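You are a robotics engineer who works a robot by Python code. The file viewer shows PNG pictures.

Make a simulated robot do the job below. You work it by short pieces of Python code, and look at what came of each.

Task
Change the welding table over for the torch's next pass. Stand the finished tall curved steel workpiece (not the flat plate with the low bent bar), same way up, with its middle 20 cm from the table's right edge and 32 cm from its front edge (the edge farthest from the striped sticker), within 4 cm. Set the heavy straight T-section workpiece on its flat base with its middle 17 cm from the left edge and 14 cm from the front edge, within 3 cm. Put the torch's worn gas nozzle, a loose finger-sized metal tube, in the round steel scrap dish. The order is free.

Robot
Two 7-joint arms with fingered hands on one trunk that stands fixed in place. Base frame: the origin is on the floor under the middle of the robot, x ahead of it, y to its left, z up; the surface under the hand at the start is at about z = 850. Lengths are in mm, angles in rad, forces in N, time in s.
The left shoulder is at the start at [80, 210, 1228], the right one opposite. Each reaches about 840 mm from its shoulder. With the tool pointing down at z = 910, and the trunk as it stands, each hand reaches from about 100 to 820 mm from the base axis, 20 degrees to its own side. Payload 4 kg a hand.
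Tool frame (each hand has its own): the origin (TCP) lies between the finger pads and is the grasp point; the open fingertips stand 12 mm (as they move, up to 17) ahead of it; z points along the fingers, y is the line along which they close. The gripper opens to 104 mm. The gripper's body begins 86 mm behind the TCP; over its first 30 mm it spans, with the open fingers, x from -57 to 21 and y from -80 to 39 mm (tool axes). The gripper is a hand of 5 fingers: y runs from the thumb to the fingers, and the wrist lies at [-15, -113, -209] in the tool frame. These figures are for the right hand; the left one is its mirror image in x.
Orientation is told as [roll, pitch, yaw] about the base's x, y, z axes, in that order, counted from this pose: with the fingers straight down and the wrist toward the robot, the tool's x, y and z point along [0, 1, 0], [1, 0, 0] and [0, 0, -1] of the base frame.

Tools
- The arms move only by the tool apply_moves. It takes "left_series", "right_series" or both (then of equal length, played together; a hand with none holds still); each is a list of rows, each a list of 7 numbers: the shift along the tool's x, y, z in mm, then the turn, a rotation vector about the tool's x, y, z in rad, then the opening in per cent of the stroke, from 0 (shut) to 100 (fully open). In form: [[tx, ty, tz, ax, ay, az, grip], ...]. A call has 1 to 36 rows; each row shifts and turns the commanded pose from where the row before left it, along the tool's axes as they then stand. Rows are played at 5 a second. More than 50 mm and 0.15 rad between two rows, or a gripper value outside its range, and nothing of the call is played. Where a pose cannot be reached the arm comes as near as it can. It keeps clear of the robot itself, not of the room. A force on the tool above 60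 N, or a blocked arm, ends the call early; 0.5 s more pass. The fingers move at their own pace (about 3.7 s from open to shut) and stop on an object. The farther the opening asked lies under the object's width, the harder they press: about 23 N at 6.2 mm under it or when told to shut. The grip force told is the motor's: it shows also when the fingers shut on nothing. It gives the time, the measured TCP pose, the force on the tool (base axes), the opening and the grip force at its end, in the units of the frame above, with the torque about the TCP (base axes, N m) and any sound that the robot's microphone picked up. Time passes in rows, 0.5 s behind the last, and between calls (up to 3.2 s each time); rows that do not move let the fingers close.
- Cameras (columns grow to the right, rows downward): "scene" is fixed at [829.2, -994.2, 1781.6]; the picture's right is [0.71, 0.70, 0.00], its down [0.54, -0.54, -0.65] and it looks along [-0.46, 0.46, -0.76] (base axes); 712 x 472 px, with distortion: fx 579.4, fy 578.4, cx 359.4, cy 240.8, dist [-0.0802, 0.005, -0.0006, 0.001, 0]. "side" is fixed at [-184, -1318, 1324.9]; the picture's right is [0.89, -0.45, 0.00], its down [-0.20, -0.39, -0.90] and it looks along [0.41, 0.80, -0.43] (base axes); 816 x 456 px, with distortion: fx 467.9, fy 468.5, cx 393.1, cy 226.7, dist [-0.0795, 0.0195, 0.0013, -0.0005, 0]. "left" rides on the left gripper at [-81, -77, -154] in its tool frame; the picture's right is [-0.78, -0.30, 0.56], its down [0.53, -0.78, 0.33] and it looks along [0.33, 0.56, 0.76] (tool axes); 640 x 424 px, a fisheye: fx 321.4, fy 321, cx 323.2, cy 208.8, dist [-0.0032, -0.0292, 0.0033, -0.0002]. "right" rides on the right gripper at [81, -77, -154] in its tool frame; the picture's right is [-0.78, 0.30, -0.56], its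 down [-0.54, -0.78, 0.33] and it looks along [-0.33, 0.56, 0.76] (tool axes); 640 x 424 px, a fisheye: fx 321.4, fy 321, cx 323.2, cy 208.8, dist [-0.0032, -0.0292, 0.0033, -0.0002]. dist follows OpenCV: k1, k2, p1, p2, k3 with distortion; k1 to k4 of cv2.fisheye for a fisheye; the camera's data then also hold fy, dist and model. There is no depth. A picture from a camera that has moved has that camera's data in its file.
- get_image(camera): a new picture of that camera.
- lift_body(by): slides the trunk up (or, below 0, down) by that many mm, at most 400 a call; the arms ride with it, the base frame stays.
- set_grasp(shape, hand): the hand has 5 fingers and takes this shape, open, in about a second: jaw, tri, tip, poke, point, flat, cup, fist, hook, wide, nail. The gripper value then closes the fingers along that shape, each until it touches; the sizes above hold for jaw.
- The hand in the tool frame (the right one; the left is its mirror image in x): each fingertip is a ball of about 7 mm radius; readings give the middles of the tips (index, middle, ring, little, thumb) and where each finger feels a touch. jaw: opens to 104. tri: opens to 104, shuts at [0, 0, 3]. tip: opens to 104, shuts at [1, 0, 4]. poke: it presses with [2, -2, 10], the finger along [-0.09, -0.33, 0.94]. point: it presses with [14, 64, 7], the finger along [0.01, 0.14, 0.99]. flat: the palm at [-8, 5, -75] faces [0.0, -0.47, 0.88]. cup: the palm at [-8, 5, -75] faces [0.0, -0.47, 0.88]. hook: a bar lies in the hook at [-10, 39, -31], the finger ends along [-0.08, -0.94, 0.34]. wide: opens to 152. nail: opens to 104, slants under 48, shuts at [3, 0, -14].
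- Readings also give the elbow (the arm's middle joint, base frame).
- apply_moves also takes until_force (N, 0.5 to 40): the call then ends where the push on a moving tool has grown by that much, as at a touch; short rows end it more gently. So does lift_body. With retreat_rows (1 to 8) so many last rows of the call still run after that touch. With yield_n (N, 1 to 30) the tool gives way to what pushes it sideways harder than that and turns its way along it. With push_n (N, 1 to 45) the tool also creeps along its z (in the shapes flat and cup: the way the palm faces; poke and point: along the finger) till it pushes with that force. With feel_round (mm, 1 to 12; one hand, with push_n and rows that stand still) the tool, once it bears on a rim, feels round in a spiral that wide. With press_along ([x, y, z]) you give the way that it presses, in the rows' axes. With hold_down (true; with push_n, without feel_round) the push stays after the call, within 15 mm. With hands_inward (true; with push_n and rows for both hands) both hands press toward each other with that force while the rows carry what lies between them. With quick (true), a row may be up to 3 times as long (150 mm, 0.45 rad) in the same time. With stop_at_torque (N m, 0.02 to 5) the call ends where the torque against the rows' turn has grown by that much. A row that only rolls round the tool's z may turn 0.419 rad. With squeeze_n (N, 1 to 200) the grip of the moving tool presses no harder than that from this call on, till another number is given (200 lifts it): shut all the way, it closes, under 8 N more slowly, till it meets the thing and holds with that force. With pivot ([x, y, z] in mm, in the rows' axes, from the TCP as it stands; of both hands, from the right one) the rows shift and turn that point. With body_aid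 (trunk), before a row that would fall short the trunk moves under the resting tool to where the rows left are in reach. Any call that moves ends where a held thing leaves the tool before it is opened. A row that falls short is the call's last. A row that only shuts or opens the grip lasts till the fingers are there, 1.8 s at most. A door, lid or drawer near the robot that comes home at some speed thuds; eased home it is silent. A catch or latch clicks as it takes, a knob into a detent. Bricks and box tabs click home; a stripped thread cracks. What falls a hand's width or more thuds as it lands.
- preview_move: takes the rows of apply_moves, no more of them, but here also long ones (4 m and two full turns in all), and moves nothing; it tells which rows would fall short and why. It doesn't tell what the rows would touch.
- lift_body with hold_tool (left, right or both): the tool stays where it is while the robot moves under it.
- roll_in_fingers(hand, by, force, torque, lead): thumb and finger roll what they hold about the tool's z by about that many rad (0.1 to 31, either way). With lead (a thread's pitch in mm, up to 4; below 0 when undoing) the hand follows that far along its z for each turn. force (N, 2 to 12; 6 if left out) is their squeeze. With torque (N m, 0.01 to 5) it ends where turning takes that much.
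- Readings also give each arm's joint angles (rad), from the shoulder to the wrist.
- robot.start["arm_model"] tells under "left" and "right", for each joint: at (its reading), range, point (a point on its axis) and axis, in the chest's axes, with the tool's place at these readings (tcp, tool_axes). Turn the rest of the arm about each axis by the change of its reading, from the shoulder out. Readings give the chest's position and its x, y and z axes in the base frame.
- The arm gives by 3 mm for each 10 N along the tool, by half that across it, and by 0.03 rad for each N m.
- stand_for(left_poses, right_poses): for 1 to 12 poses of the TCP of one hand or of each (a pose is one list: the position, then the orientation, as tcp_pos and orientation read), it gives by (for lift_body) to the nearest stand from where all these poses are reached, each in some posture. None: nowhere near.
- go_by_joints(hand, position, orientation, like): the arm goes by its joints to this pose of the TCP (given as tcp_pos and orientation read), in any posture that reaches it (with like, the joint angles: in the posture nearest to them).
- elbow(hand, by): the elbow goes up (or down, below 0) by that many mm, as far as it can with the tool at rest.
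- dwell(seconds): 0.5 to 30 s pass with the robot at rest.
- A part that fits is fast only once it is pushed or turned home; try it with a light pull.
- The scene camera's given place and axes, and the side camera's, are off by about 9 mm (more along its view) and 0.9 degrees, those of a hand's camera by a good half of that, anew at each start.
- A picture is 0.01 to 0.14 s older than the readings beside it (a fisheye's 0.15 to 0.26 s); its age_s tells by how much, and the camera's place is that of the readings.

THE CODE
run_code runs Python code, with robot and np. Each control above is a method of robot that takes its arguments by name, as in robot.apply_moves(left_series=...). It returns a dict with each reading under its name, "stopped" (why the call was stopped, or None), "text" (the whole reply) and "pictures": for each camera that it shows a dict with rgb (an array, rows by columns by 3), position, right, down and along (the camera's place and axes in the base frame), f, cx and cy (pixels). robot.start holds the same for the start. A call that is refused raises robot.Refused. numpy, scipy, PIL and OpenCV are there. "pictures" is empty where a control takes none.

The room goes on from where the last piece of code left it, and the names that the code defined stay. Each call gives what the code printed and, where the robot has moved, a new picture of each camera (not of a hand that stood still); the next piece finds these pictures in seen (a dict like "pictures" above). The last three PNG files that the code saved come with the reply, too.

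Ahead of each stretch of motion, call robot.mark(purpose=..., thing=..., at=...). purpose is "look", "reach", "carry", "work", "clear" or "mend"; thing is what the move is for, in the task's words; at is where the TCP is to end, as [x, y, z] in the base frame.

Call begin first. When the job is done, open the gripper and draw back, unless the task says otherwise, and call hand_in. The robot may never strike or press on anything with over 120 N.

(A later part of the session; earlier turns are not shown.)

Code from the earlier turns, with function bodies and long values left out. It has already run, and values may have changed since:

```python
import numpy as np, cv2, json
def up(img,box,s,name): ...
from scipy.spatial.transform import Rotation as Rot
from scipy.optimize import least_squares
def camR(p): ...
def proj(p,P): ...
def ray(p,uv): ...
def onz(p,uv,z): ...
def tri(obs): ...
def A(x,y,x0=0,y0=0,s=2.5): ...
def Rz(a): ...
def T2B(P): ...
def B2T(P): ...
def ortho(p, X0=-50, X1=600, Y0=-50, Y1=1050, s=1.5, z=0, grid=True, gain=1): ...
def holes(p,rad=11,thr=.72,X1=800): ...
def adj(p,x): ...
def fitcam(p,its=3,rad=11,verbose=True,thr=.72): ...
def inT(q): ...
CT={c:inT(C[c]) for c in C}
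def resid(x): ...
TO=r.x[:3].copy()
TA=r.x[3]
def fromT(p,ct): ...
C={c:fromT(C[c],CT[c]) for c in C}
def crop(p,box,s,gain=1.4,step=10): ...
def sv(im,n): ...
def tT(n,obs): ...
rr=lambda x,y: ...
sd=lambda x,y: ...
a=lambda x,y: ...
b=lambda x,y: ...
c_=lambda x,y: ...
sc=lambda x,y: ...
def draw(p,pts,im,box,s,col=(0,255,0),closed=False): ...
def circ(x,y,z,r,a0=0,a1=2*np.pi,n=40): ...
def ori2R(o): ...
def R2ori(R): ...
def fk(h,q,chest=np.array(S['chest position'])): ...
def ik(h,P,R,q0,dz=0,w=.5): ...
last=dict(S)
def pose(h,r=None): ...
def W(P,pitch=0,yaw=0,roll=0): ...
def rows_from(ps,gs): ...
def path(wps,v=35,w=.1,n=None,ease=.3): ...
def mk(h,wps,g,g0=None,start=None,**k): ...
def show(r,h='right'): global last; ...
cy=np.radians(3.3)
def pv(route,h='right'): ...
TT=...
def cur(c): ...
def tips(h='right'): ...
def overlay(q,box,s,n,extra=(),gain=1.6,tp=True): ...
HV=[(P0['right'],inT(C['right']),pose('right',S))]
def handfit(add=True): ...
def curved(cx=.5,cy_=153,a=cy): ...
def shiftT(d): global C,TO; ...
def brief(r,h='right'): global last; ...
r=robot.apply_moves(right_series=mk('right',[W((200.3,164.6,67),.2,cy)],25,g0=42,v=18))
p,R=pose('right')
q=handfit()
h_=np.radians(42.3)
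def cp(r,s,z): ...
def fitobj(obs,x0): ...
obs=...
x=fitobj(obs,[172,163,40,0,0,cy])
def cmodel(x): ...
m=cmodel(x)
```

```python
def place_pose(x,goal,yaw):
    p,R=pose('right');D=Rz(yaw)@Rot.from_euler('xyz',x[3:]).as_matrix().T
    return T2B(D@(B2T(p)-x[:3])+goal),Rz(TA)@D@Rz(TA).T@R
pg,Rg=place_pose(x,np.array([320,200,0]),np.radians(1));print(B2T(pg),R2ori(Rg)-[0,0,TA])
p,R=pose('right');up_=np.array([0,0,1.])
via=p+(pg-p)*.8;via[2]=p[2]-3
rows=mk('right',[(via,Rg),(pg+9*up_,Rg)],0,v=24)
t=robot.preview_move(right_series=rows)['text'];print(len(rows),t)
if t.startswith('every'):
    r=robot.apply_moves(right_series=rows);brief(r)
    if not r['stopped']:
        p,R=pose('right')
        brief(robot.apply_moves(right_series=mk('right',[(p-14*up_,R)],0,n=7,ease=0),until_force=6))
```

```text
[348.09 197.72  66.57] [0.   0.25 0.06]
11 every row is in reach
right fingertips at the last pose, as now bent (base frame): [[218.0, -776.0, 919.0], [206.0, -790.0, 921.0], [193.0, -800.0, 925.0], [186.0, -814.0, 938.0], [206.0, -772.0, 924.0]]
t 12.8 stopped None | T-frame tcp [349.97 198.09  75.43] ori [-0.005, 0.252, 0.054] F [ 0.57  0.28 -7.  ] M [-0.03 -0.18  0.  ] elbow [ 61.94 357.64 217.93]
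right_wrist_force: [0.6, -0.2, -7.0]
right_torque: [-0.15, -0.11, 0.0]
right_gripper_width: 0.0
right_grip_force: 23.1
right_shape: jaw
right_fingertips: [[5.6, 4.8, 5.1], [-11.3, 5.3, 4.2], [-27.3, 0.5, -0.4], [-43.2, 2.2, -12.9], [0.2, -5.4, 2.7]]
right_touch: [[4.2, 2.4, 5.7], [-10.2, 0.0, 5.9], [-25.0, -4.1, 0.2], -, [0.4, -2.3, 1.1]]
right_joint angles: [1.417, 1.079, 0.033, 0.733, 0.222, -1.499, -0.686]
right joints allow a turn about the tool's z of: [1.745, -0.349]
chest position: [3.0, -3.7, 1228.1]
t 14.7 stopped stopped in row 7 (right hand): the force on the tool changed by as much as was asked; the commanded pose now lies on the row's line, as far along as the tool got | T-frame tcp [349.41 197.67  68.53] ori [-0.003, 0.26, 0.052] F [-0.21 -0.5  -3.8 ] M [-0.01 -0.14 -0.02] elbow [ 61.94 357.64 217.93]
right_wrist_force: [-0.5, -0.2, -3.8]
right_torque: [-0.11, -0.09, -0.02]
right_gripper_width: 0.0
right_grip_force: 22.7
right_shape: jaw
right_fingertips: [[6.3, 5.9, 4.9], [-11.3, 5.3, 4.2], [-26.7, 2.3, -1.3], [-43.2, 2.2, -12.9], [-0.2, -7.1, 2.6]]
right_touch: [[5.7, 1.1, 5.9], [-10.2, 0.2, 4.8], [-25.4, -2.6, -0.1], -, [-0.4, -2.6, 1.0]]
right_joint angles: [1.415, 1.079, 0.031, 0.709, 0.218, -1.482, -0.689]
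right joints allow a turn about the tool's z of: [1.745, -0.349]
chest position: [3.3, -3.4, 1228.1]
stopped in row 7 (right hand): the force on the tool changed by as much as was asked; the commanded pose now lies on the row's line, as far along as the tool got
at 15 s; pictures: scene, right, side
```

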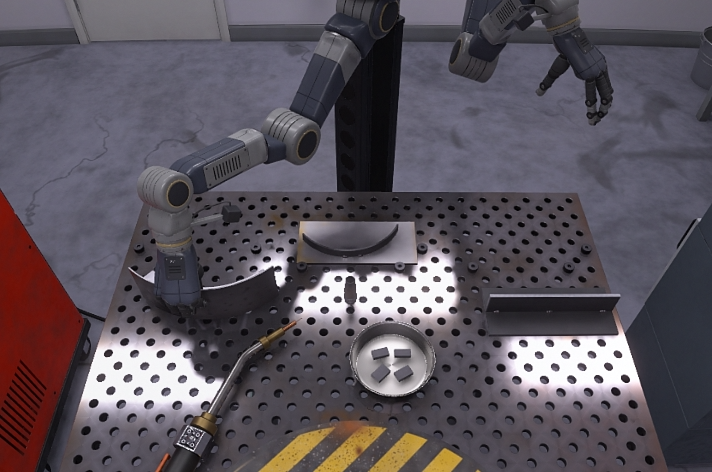

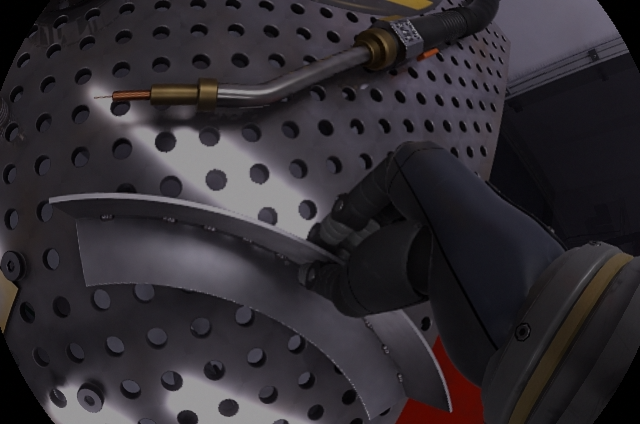

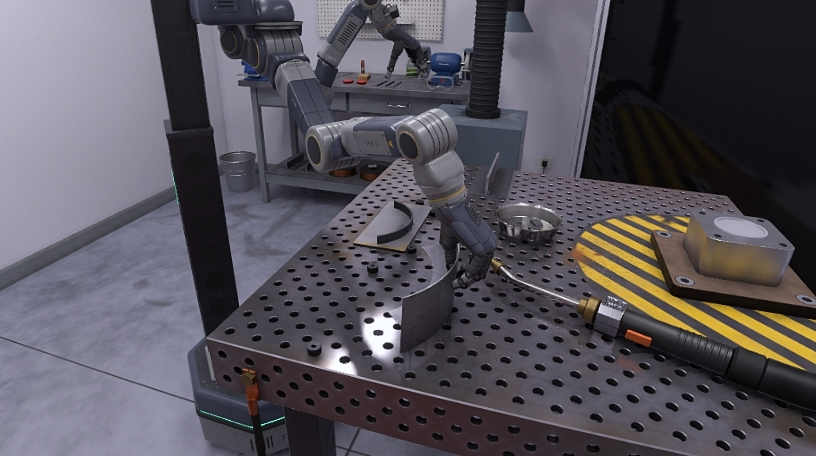

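```python
sv(ortho(C['scene'],360,540,460,640,5,z=18,grid=20),'a')
HP=np.array([[x,y,z] for x in(-58,-15,22) for y,z in((39,-86),(-80,-116),(-60,-86),(0,-75),(45,-45),(-30,-160),(-110,-150))]+[[6,35,11],[-11,35,11],[-34,35,6],[-50,35,-10],[0,-35,11],[0,-50,-30],[81,-77,-135],[100,-77,-154],[-70,-113,-209],[40,-113,-209]],float)
hh=np.radians(42.3)
OB={'curved':np.vstack([circ(148,197,z,200,-hh,hh+.03) for z in(0,25,50,75,100)]+[circ(148,197,52,160,-hh,hh+.03)]),
    'torch':np.vstack([np.linspace((355,388,30),(443,285,30),20),np.linspace((443,285,30),(556,241,40),20)]),
    'dish':circ(450,550,40,75),'noz':np.vstack([circ(300.5,475,z,11,n=10) for z in(0,20,40,66)]),'bar':circ(70,475,30,125,-1.1,1.1)}
def clear(ps):
    X=np.vstack([B2T(HP@R.T+p) for p,R in ps])
    return {k:round(float(np.linalg.norm(X[:,None]-v,axis=2).min())) for k,v in OB.items()},'minz',X[:,2].min().round()
ny=np.radians(-45);nr=np.radians(52)
pN,RN=W((300.5,475,44),0,ny,nr);pN=pN-RN@[-.5,0,3.3]
preN=(pN-RN[:,2]*25+up_*42,RN)
p,R=pose('right')
toN=[(p+up_*55,R),W((338,270,160),.15,-.1,.15),W((305,420,155),0,ny*.8,nr*.75),preN]
ps=path([pose('right')]+toN,v=38,w=.12);print(len(ps),clear(ps[4:]),clear([(pN,RN)]))
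toD=[(pN,RN),(pN+up_*50,RN),W((400,515,100),0,-.25,0),W((449,562,70),0,0,nr-np.pi/2),W((449,562,28),0,0,nr-np.pi/2),W((440,590,110),0,0,-.5)]
print(pv(toN+toD+TT[:3]))
q_=np.array(last['right_joint angles'])
for p,R in toN+toD:
    q_,e,er,el=ik('right',p,R,q_);print(B2T(p),q_,round(e,1),B2T(el))
```

```text
19 ({'curved': 32, 'torch': 80, 'dish': 113, 'noz': 37, 'bar': 83}, 'minz', np.float64(71.0)) ({'curved': 53, 'torch': 67, 'dish': 75, 'noz': 25, 'bar': 25}, 'minz', np.float64(13.0))
every row is in reach
[349.41 197.67 123.53] [ 1.42  1.17  0.03  0.71  0.21 -1.58 -0.66] 0.0 [ 71.94 349.23 243.38]
[338. 270. 160.] [ 1.32  1.    0.13  1.14  0.25 -1.76 -0.37] 0.0 [ 64.16 384.86 201.05]
[305. 420. 155.] [ 1.04  0.4   0.25  1.91  0.35 -1.51  0.47] 0.0 [-48.37 486.97  94.95]
[284.95 459.45 103.82] [ 0.97 -0.    0.19  2.    0.41 -1.01  0.7 ] 0.0 [-164.99  513.85   78.81]
[298.88 473.38  46.43] [ 0.94 -0.05  0.15  1.84  0.4  -0.79  0.69] 0.0 [-180.96  514.69   80.28]
[298.88 473.38  96.43] [ 0.94  0.01  0.15  1.96  0.35 -0.97  0.76] 0.0 [-160.66  511.77   78.52]
[400. 515. 100.] [ 0.87  0.73 -0.2   1.38 -0.08 -1.49  0.35] 0.0 [ 39.42 487.61 142.6 ]
[449. 562.  70.] [ 0.66  0.93 -0.52  0.86 -0.42 -1.38  0.31] 0.0 [ 83.32 526.29 185.  ]
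[449. 562.  28.] [ 0.65  0.89 -0.53  0.77 -0.44 -1.29  0.39] 0.0 [ 76.71 527.88 177.6 ]
[440. 590. 110.] [ 0.65  0.96 -0.45  1.   -0.31 -1.47  0.28] 0.0 [ 88.22 530.01 191.37]
at 15 s; pictures: scene, side, a.png
```

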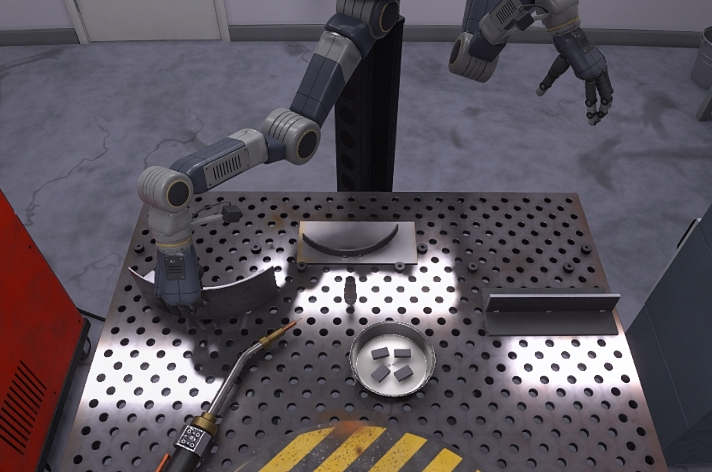

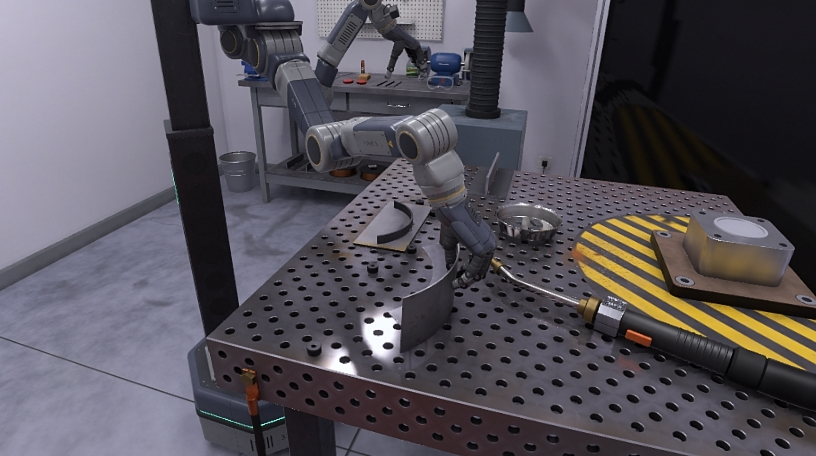

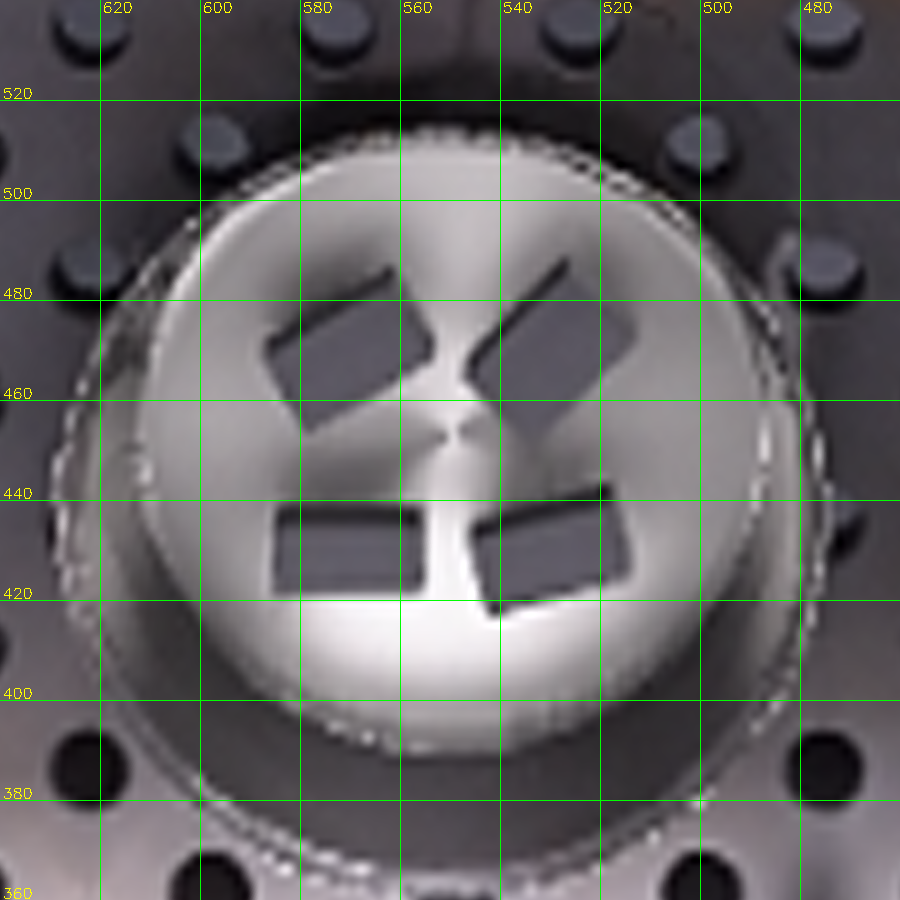

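```python
p,R=pose('right')
robot.mark(purpose='clear',thing='tall curved steel workpiece',at=(p+up_*60).tolist())
r=robot.apply_moves(right_series=[[0,0,0,0,0,0,30]]+mk('right',[(p+up_*60,R)],30,v=22));brief(r)
if not r['stopped']:
    robot.mark(purpose='reach',thing='worn gas nozzle',at=pN.tolist())
    brief(robot.apply_moves(right_series=mk('right',toN[1:],52,g0=30,v=40,w=.125)))
```

```text
t 17.2 stopped None | T-frame tcp [348.98 196.96 129.83] ori [-0.003, 0.26, 0.052] F [ 0.64 -0.92 -0.5 ] M [ 0.02 -0.01  0.03] elbow [ 72.28 350.45 242.93]
right_wrist_force: [-0.2, -1.1, -0.5]
right_torque: [0.01, -0.02, 0.03]
right_gripper_width: 33.6
right_grip_force: 0.0
right_shape: jaw
right_fingertips: [[6.5, 23.8, 3.9], [-10.5, 23.2, 3.6], [-27.4, 22.8, 0.3], [-41.8, 25.0, -12.2], [-0.5, -22.8, 3.1]]
right_joint angles: [1.417, 1.171, 0.033, 0.744, 0.213, -1.607, -0.661]
right joints allow a turn about the tool's z of: [1.92, -0.524]
chest position: [2.9, -2.9, 1228.1]
t 21.2 stopped None | T-frame tcp [285.78 459.64 102.23] ori [0.91, -0.004, -0.781] F [-0.    0.99  0.4 ] M [-0.01  0.01  0.  ] elbow [-167.6   513.15   78.43]
right_wrist_force: [0.7, 0.7, 0.4]
right_torque: [0.0, 0.01, 0.0]
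right_gripper_width: 53.1
right_grip_force: 0.1
right_shape: jaw
right_fingertips: [[5.8, 34.6, 4.2], [-10.3, 34.4, 4.0], [-27.0, 34.3, -0.4], [-42.7, 36.9, -11.3], [-0.1, -34.8, 3.5]]
right_joint angles: [0.777, -0.009, 0.389, 1.998, 0.419, -1.005, 0.695]
right joints allow a turn about the tool's z of: [1.222, -3.665]
chest position: [2.1, -1.7, 1228.1]
at 21 s; pictures: scene, right, side
```

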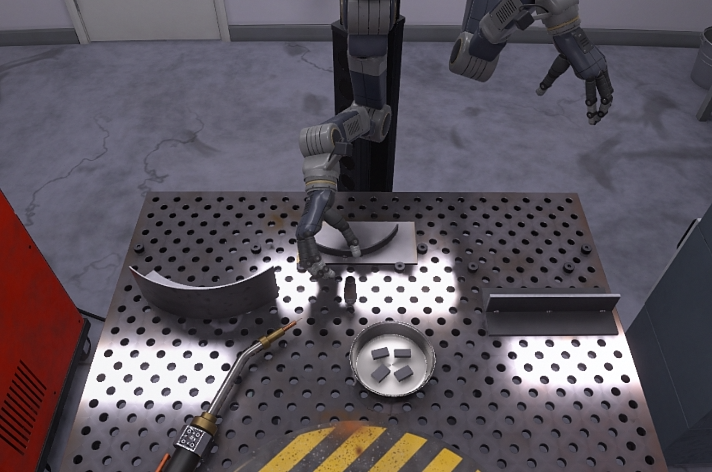

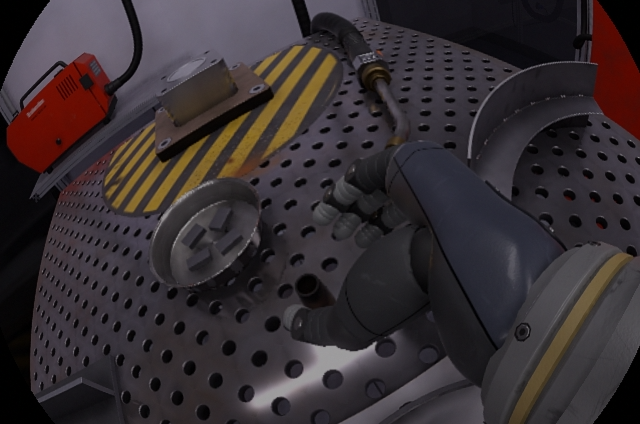

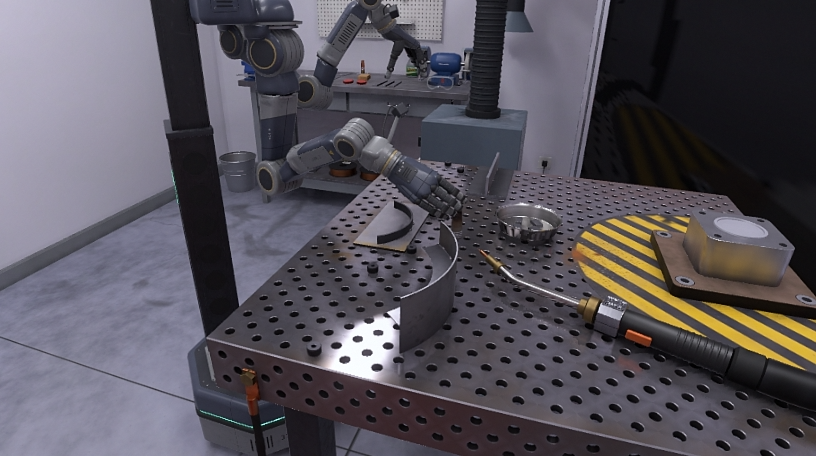

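```python
HV[0],HV[2]=HV[2],HV[0]
q=handfit()
# joint solve: table pose + camera mount
def res(x):
    o=[]
    for p,ct,_ in HV:
        pos=Rz(TA+x[3])@ct[0]+TO+Rz(TA)@x[:3]; R=ct[1]@Rz(TA+x[3]).T
        o+=list((camR(p)@(pos-p['position'])-x[4:7])/.7)+list((Rot.from_matrix(R@camR(p).T).as_rotvec()-x[7:])/.0015)
    return np.r_[o,x[4:7]/4]
r=least_squares(res,np.zeros(10));print(r.x[:3],np.degrees(r.x[3]),r.x[4:7],r.fun)
for P in ((200,164,0),(300,475,0),(331,861,0)): print(P,'lies at (my frame)',Rz(r.x[3])@P+r.x[:3])
hx=r.x
nz=[circ(300.5,475,66,9),circ(300.5,475,0,12)]
overlay(cur('scene'),(120,200,400,340),5,'a',nz+cmodel(np.array([320,200,0,0,0,.02])));overlay(cur('side'),(390,160,490,260),9,'b',nz);overlay(q,(260,150,420,350),5,'c',nz,gain=1.9)
```

```text
203 holes; med err 0.19 [ 0.55  1.8  -1.78] [-0.12  0.21  0.07]
 mount err [ 3.65  4.11 -1.5 ] T-frame [-2.27 -4.67  2.34] [-0.54  0.07 -0.83]
 mount err [ 2.87  4.08 -0.64] T-frame [-2.22 -4.35  1.23] [-0.62  0.03 -0.82]
 mount err [ 4.27  3.56 -0.22] T-frame [ 2.5  -4.78  1.36] [-0.62 -0.02 -0.71]
 mount err [ 3.1   6.58 -0.99] T-frame [-5.94  0.75 -4.25] [-0.57 -0.05 -0.62]
[ 0.   -2.05  0.43] 0.03451324781348784 [ 4.84  5.31 -1.02] [ 0.63 -0.03 -0.43  0.46  0.69 -1.02 -0.49 -0.05  0.79 -0.49  0.19 -0.84  0.17  0.03 -0.05 -0.43 -0.29  0.43 -0.09  0.28 -0.35  0.46 -0.59  1.43  1.21  1.33
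 -0.26]
(200, 164, 0) lies at (my frame) [199.9  162.07   0.43]
(300, 475, 0) lies at (my frame) [299.72 473.13   0.43]
(331, 861, 0) lies at (my frame) [330.48 859.15   0.43]
at 21 s; pictures: a.png, b.png, c.png
```

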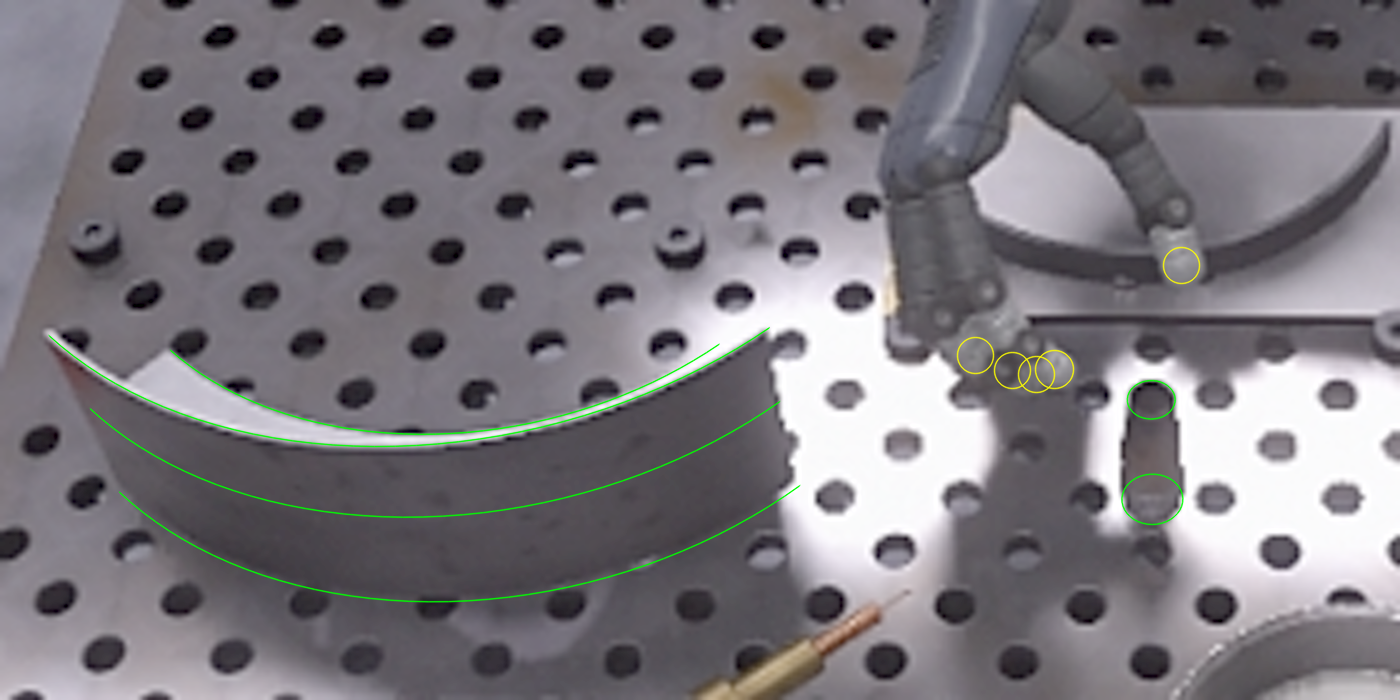

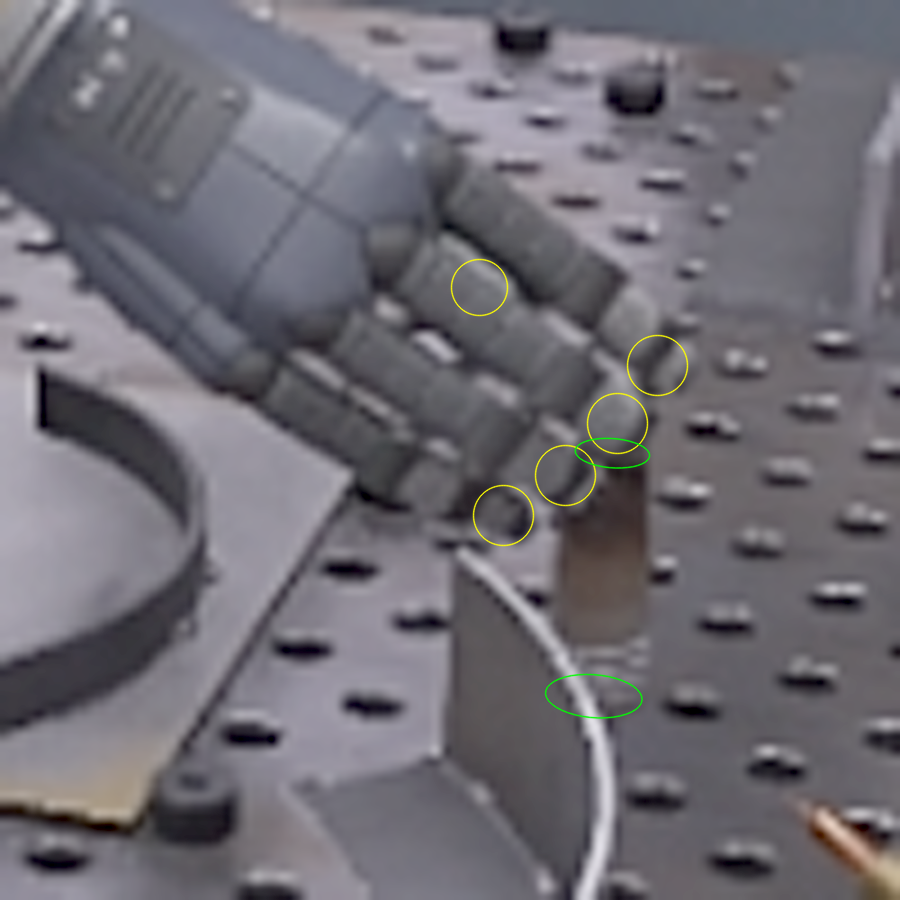

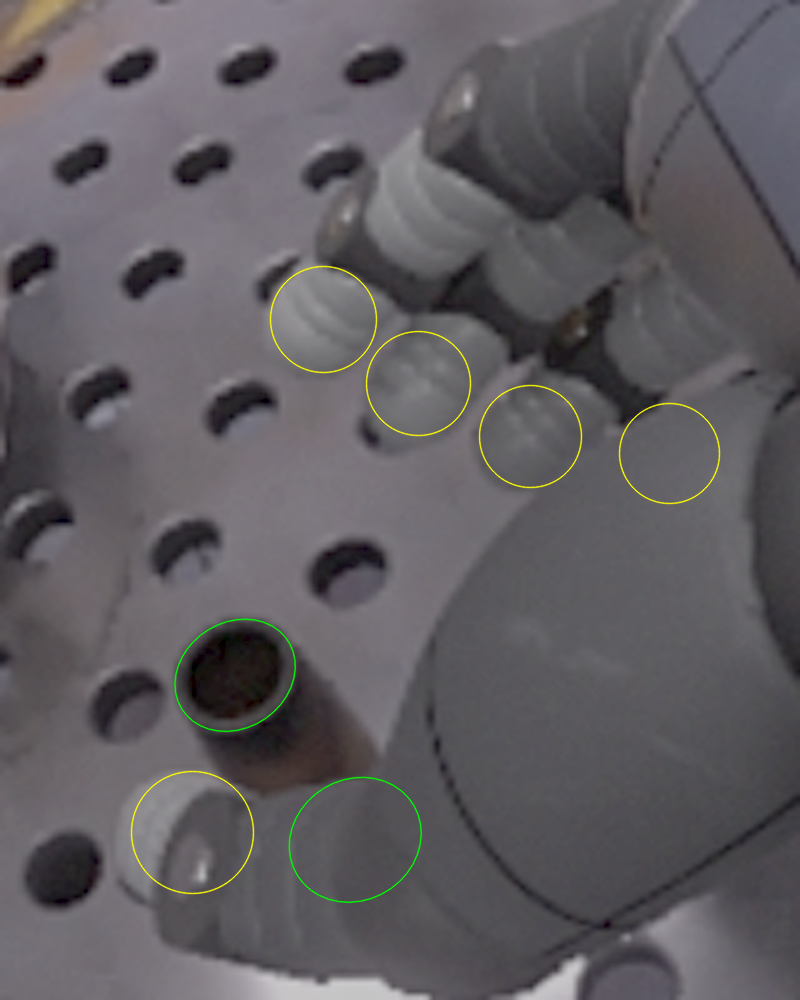

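```python
shiftT([.2,1.3,-.3])
pN,RN=W((300.5,475,44),0,ny,nr);pN=pN-RN@[-.7,0,3.3]
r=robot.apply_moves(right_series=mk('right',[(pN,RN)],42,g0=52,v=16));brief(r);print(B2T(pN),tips())
if not r['stopped'] and np.linalg.norm(pose('right')[0]-pN)<3.2:
    brief(robot.apply_moves(right_series=[[0,0,0,0,0,0,15]]*3,squeeze_n=12))
```

```text
t 22.9 stopped None | T-frame tcp [298.75 474.34  48.63] ori [0.906, -0.003, -0.791] F [-0.07  0.07  0.3 ] M [-0.    0.01 -0.01] elbow [-183.67  514.98   80.33]
right_wrist_force: [0.0, 0.1, 0.3]
right_torque: [0.01, 0.01, -0.01]
right_gripper_width: 43.1
right_grip_force: 0.1
right_shape: jaw
right_fingertips: [[6.8, 28.8, 3.5], [-11.1, 28.8, 3.6], [-26.9, 29.9, -0.1], [-42.7, 31.9, -11.7], [-0.2, -30.1, 3.6]]
right_joint angles: [0.733, -0.065, 0.346, 1.854, 0.394, -0.787, 0.71]
right joints allow a turn about the tool's z of: [1.745, -3.491]
chest position: [2.1, -1.7, 1228.1]
[298.97 473.47  46.58] [[323.93 458.75  51.91]
 [316.16 451.01  37.76]
 [307.95 441.3   27.61]
 [295.94 426.6   22.34]
 [279.52 497.64  46.16]]
t 24.5 stopped None | T-frame tcp [298.68 473.98  49.13] ori [0.906, -0.004, -0.791] F [-0.71 -0.    0.6 ] M [-0.01  0.01 -0.02] elbow [-183.8   511.73   80.33]
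right_wrist_force: [-0.5, 0.5, 0.6]
right_mean force: [-0.15, 0.12, 0.19]
right_torque: [0.0, 0.01, -0.02]
right_gripper_width: 17.6
right_grip_force: 10.7
right_shape: jaw
right_fingertips: [[7.7, 15.7, 4.1], [-11.2, 17.5, 3.8], [-27.3, 11.9, -0.8], [-42.3, 13.8, -12.2], [-0.2, -14.1, 2.6]]
right_touch: [[5.3, 12.4, 3.9], [-9.4, 12.3, 5.9], -, -, [-0.2, -8.5, 4.0]]
right_joint angles: [0.733, -0.065, 0.346, 1.854, 0.394, -0.789, 0.71]
right joints allow a turn about the tool's z of: [1.745, -3.491]
chest position: [2.0, -1.6, 1228.2]
at 24 s; pictures: scene, right, side
```

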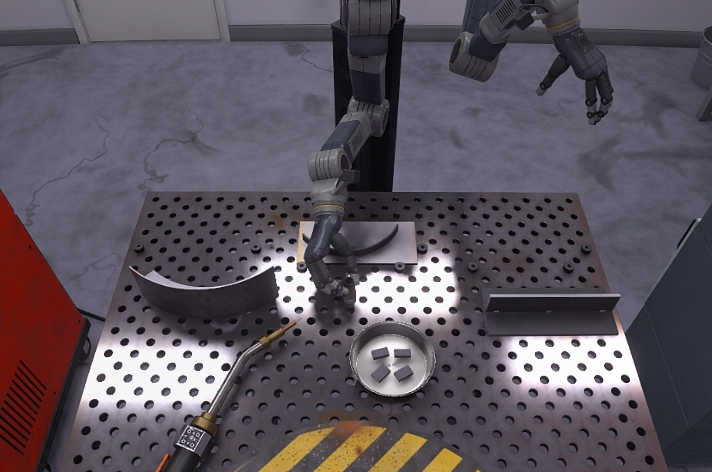

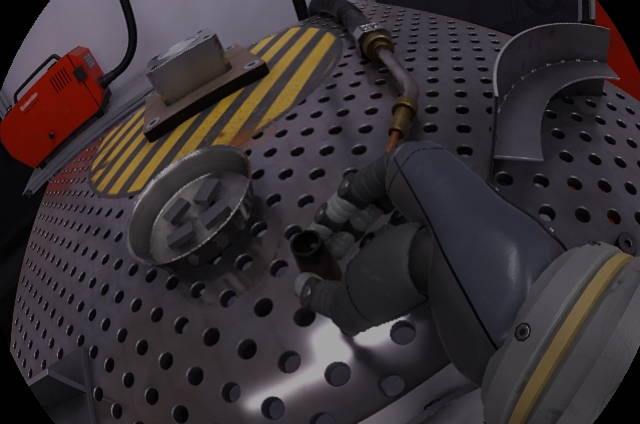

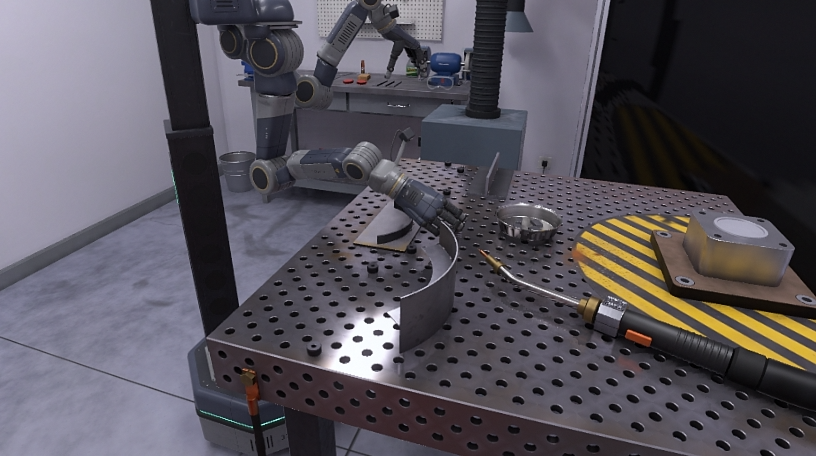

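```python
p,R=pose('right')
nc=R.T@(T2B((300.5,475,33))-p);na=R.T@up_;print(nc,na)
RD=W((0,0,0),0,0,nr-np.pi/2)[1]
def atD(z): return (T2B((447,550,z))-RD@nc,RD)
wp=[(p+up_*45,R),W((390,515,108),0,-.3,.1),atD(78),atD(52)]
ps=path([pose('right')]+wp,v=32,w=.13)
ends=np.array([B2T(a+b@(nc+s*33*na)) for a,b in ps for s in(-1,0,1)])
print(len(ps),clear(ps),np.linalg.norm(ends[:,None]-OB['dish'],axis=2).min(),B2T(atD(27)[0]))
rows=rows_from(ps,[15]*40)
t=robot.preview_move(right_series=rows)['text'];print(t)
if t.startswith('every'):
    robot.mark(purpose='carry',thing='worn gas nozzle',at=atD(27)[0].tolist())
    brief(robot.apply_moves(right_series=rows))
```

```text
[-11.45   0.49  11.53] [ 0.79  0.   -0.62]
24 ({'curved': 49, 'torch': 66, 'dish': 36, 'noz': 24, 'bar': 28}, 'minz', np.float64(16.0)) 38.8408843587039 [446.51 566.13  29.04]
every row is in reach
right fingertips at the last pose, as now bent (base frame): [[553.0, -598.0, 894.0], [544.0, -608.0, 905.0], [533.0, -612.0, 918.0], [531.0, -617.0, 937.0], [529.0, -580.0, 900.0]]
Traceback (most recent call last):
  File "code22", line 14, in <module>
    brief(robot.apply_moves(right_series=rows))
          ~~~~~~~~~~~~~~~~~^^^^^^^^^^^^^^^^^^^
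Refused: row 9 steps farther than a row can; nothing moved
at 24 s; pictures: scene, side
```

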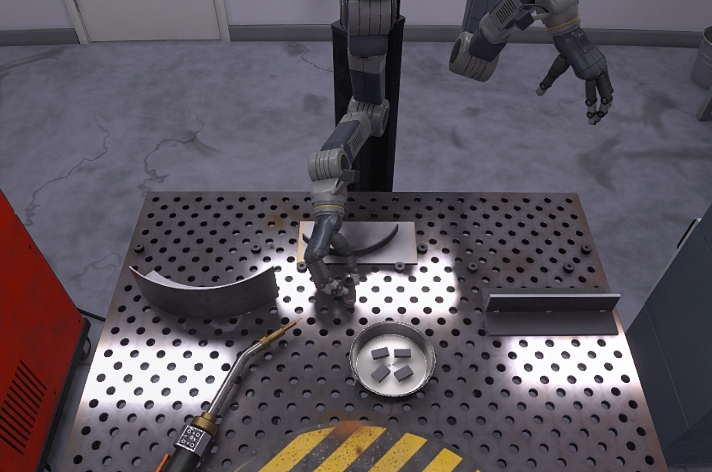

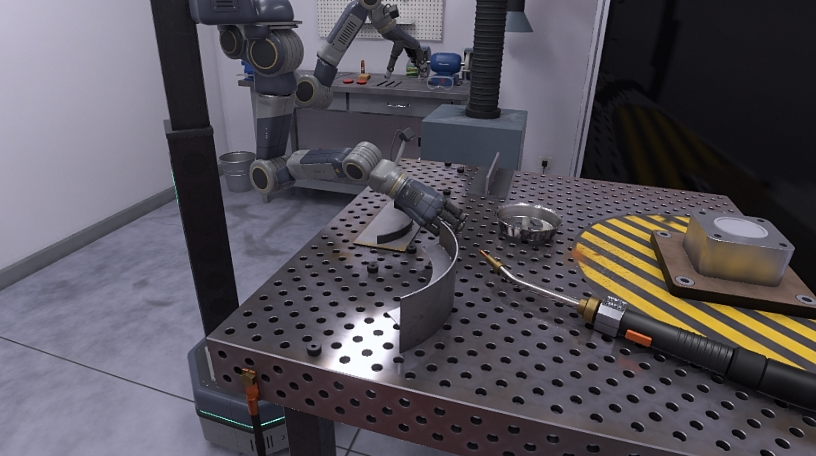

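```python
def okrows(rows):
    a=np.array(rows);return np.linalg.norm(a[:,:3],axis=1).max()<49 and np.linalg.norm(a[:,3:6],axis=1).max()<.147
n=23
while not okrows(rows:=mk('right',wp,15,v=32,w=.13,n=n,ease=.22)): n+=1
print(n)
robot.mark(purpose='carry',thing='worn gas nozzle',at=atD(27)[0].tolist())
brief(robot.apply_moves(right_series=rows))
```

```text
24
t 29.7 stopped None | T-frame tcp [447.73 565.06  56.33] ori [-0.658, -0.002, 0.005] F [ 1.06 -1.34  5.3 ] M [-0.04  0.04  0.  ] elbow [ 66.28 548.38 171.73]
right_wrist_force: [-0.2, -1.7, 5.3]
right_torque: [0.0, 0.05, 0.0]
right_gripper_width: 17.0
right_grip_force: 4.3
right_shape: jaw
right_fingertips: [[7.1, 17.0, 3.8], [-11.2, 17.4, 5.0], [-27.5, 9.0, 0.2], [-43.3, 11.7, -12.2], [-1.1, -17.4, 2.4]]
right_touch: [[5.0, 12.4, 2.8], [-8.6, 11.5, 2.6], -, -, [0.5, -10.9, 3.9]]
right_joint angles: [0.571, 0.869, -0.307, 0.871, -0.576, -1.326, 0.269]
right joints allow a turn about the tool's z of: [0.873, -1.396]
chest position: [2.6, -1.7, 1228.2]
at 30 s; pictures: scene, right, side
```

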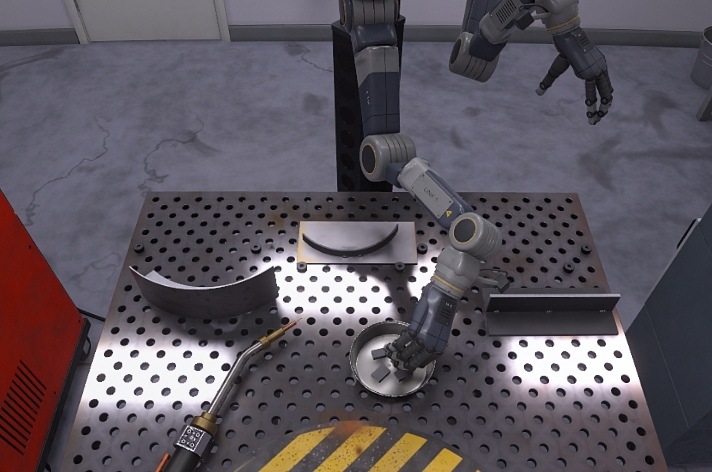

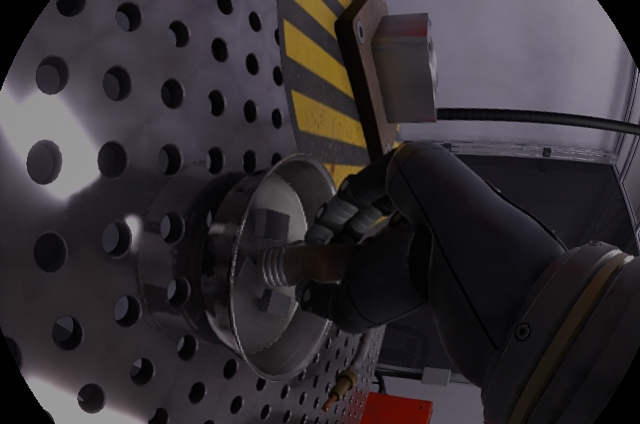

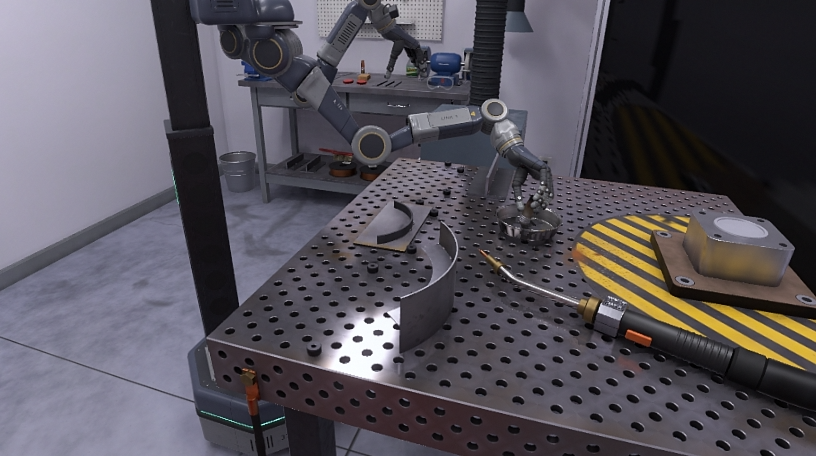

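```python
q=handfit(False)
overlay(cur('scene'),(345,300,455,405),9,'a',tp=False);overlay(cur('side'),(490,165,570,250),11,'b',tp=False);overlay(q,(210,150,420,390),5,'c',gain=2.0,tp=False)
print(tips())
```

```text
35 holes; med err 0.42 [ 0.87 -1.17 -2.34] [-0.18  0.3  -0.02]
 mount err [ 4.69  4.97 -1.44] T-frame [-2.47 -5.97  2.64] [-0.54  0.07 -0.83]
 mount err [ 3.91  4.95 -0.59] T-frame [-2.42 -5.65  1.53] [-0.62  0.03 -0.82]
 mount err [ 4.72  4.7  -0.78] T-frame [ 2.3  -6.08  1.66] [-0.62 -0.02 -0.71]
 mount err [ 4.22  5.86 -1.19] T-frame [-6.14 -0.55 -3.95] [-0.57 -0.05 -0.62]
[[464.73 568.43  49.01]
 [465.18 553.22  59.26]
 [456.8  543.22  73.01]
 [459.49 538.32  92.48]
 [430.34 562.64  55.07]]
at 30 s; pictures: a.png, b.png, c.png
```

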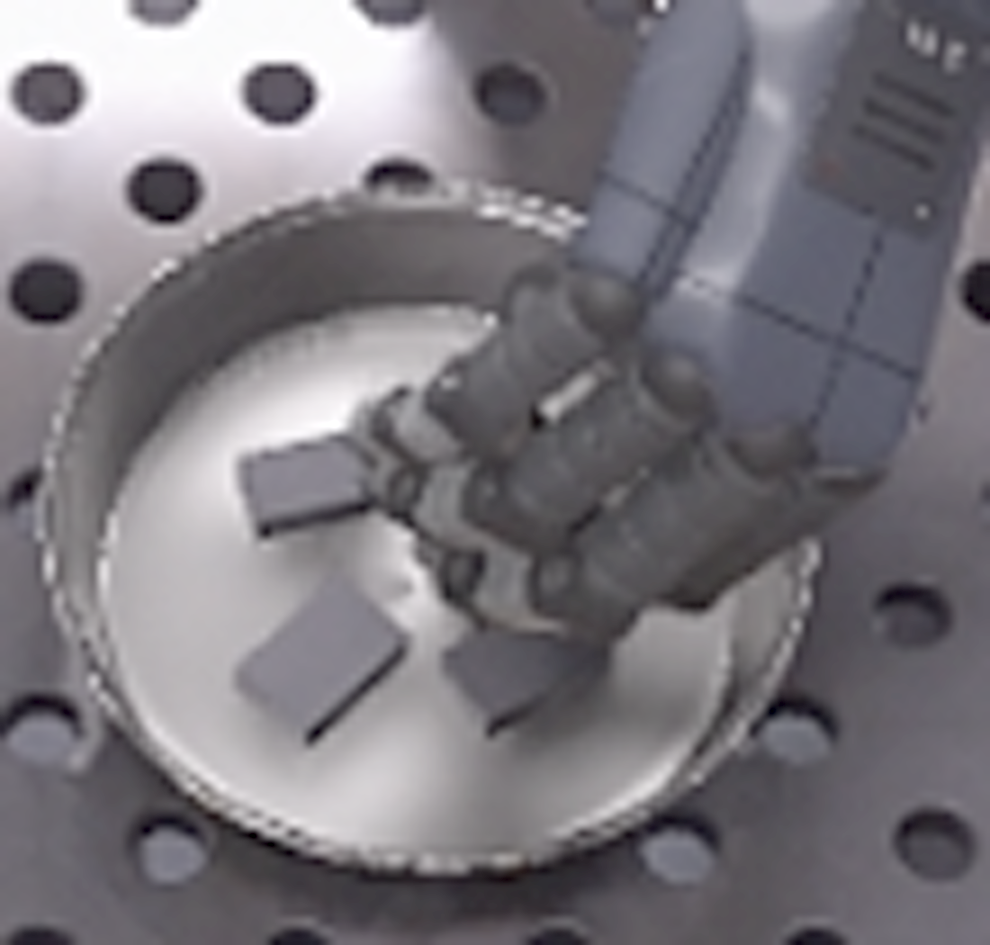

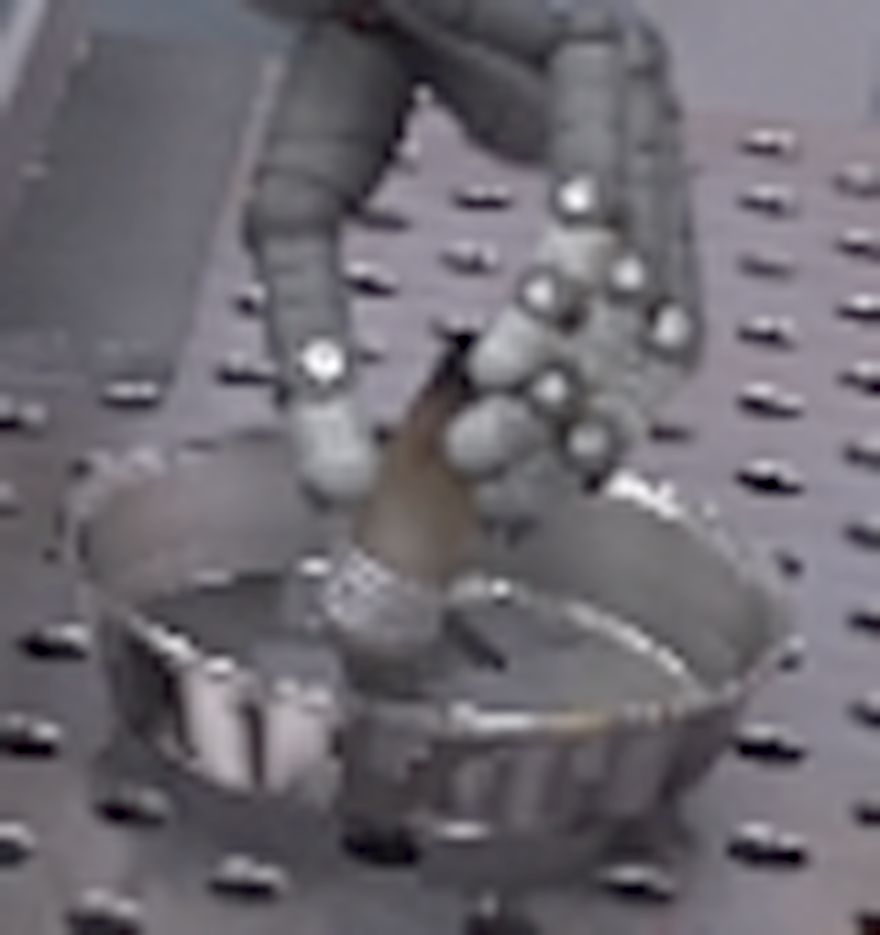

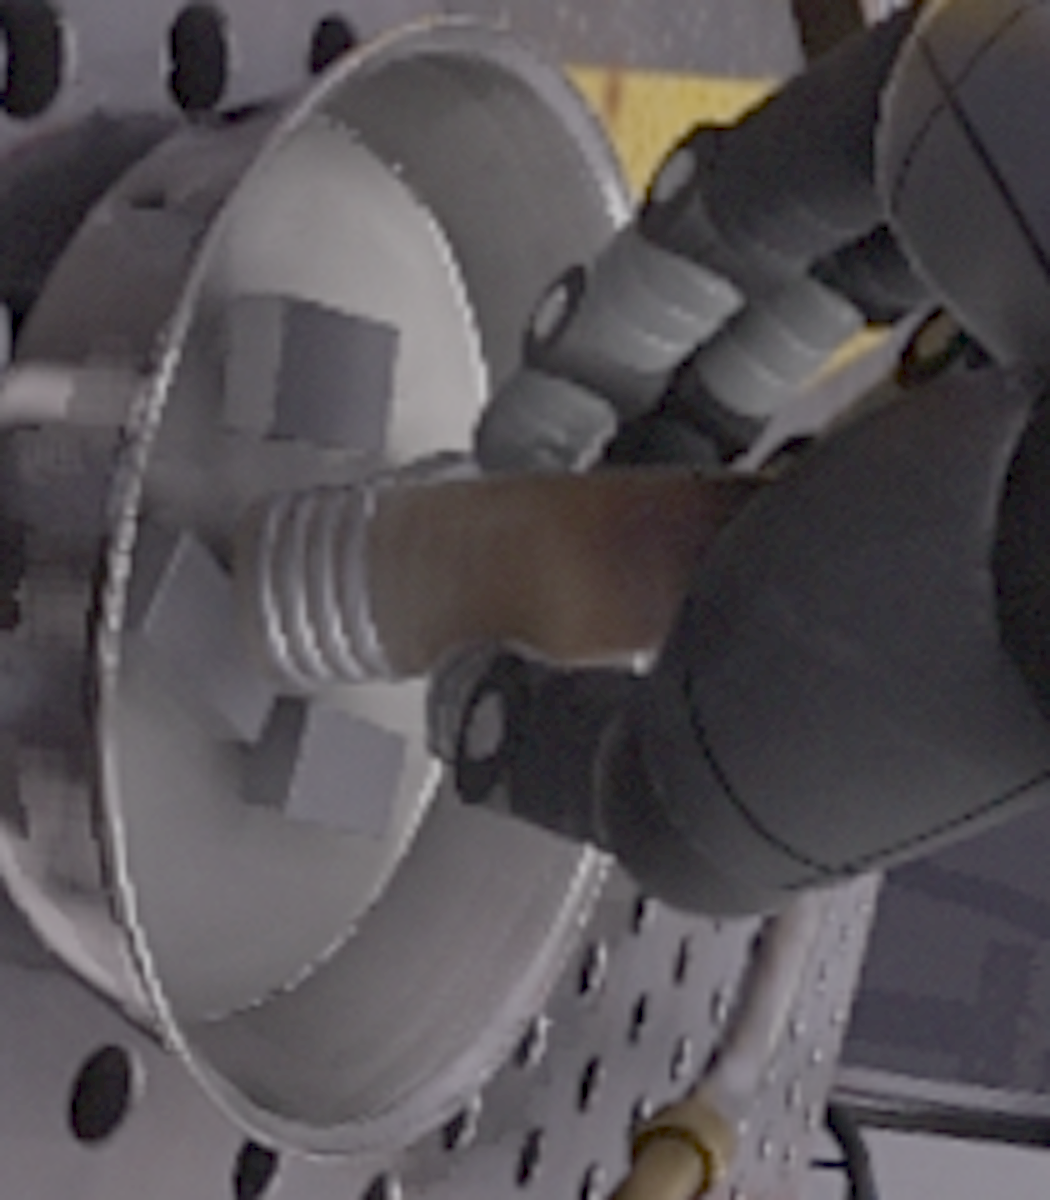

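```python
b=lambda x,y:(cur('side'),A(x,y,490,165,11)); c_=lambda x,y:(q,A(x,y,210,150,5))
k1=tT('knurl',[b(388,592),c_(345,585)])
k2=tT('upper',[b(438,425),c_(680,565)])
ax=(k2-k1)/np.linalg.norm(k2-k1);print(ax)
def tube(foot,ax):
    u=np.cross(ax,[1,0,0]);u/=np.linalg.norm(u);v=np.cross(ax,u);t=np.linspace(0,2*np.pi,30)[:,None]
    return [foot+ax*s+r*(np.cos(t)*u+np.sin(t)*v) for s,r in((0,12),(17,12),(40,12),(66,9))]
m=tube(k1-10*ax,ax)+[circ(450,550,40,75)]
print(m[0][m[0][:,2].argmin()])
for z in (18,20,22): print(z,B2T(onz(*c_(286,298),TO[2]+z)),B2T(onz(*c_(272,437),TO[2]+z)),B2T(onz(*c_(188,535),TO[2]+z)),B2T(onz(*c_(140,633),TO[2]+z)),B2T(onz(*c_(255,740),TO[2]+z)))
overlay(cur('side'),(490,165,570,250),11,'b',m);overlay(q,(210,150,420,390),5,'c',m,gain=2.0)
```

```text
knurl [444.01 562.01  30.24] [array([ 0.1, -0. ]), array([-0.2,  0.3])]
upper [451.11 560.89  70.89] [array([ 1. , -0.6]), array([-3. ,  3.3])]
[ 0.17 -0.03  0.98]
[453.95 560.4   18.3 ]
18 [[473.91 581.96  18.  ]] [[458.62 572.3   18.  ]] [[439.11 579.51  18.  ]] [[425.07 580.1   18.  ]] [[425.74 549.15  18.  ]]
20 [[472.06 584.39  20.  ]] [[457.03 574.91  20.  ]] [[437.86 581.99  20.  ]] [[424.07 582.57  20.  ]] [[424.72 552.16  20.  ]]
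22 [[470.2  586.83  22.  ]] [[455.44 577.51  22.  ]] [[436.61 584.47  22.  ]] [[423.06 585.04  22.  ]] [[423.71 555.17  22.  ]]
at 30 s; pictures: b.png, c.png
```

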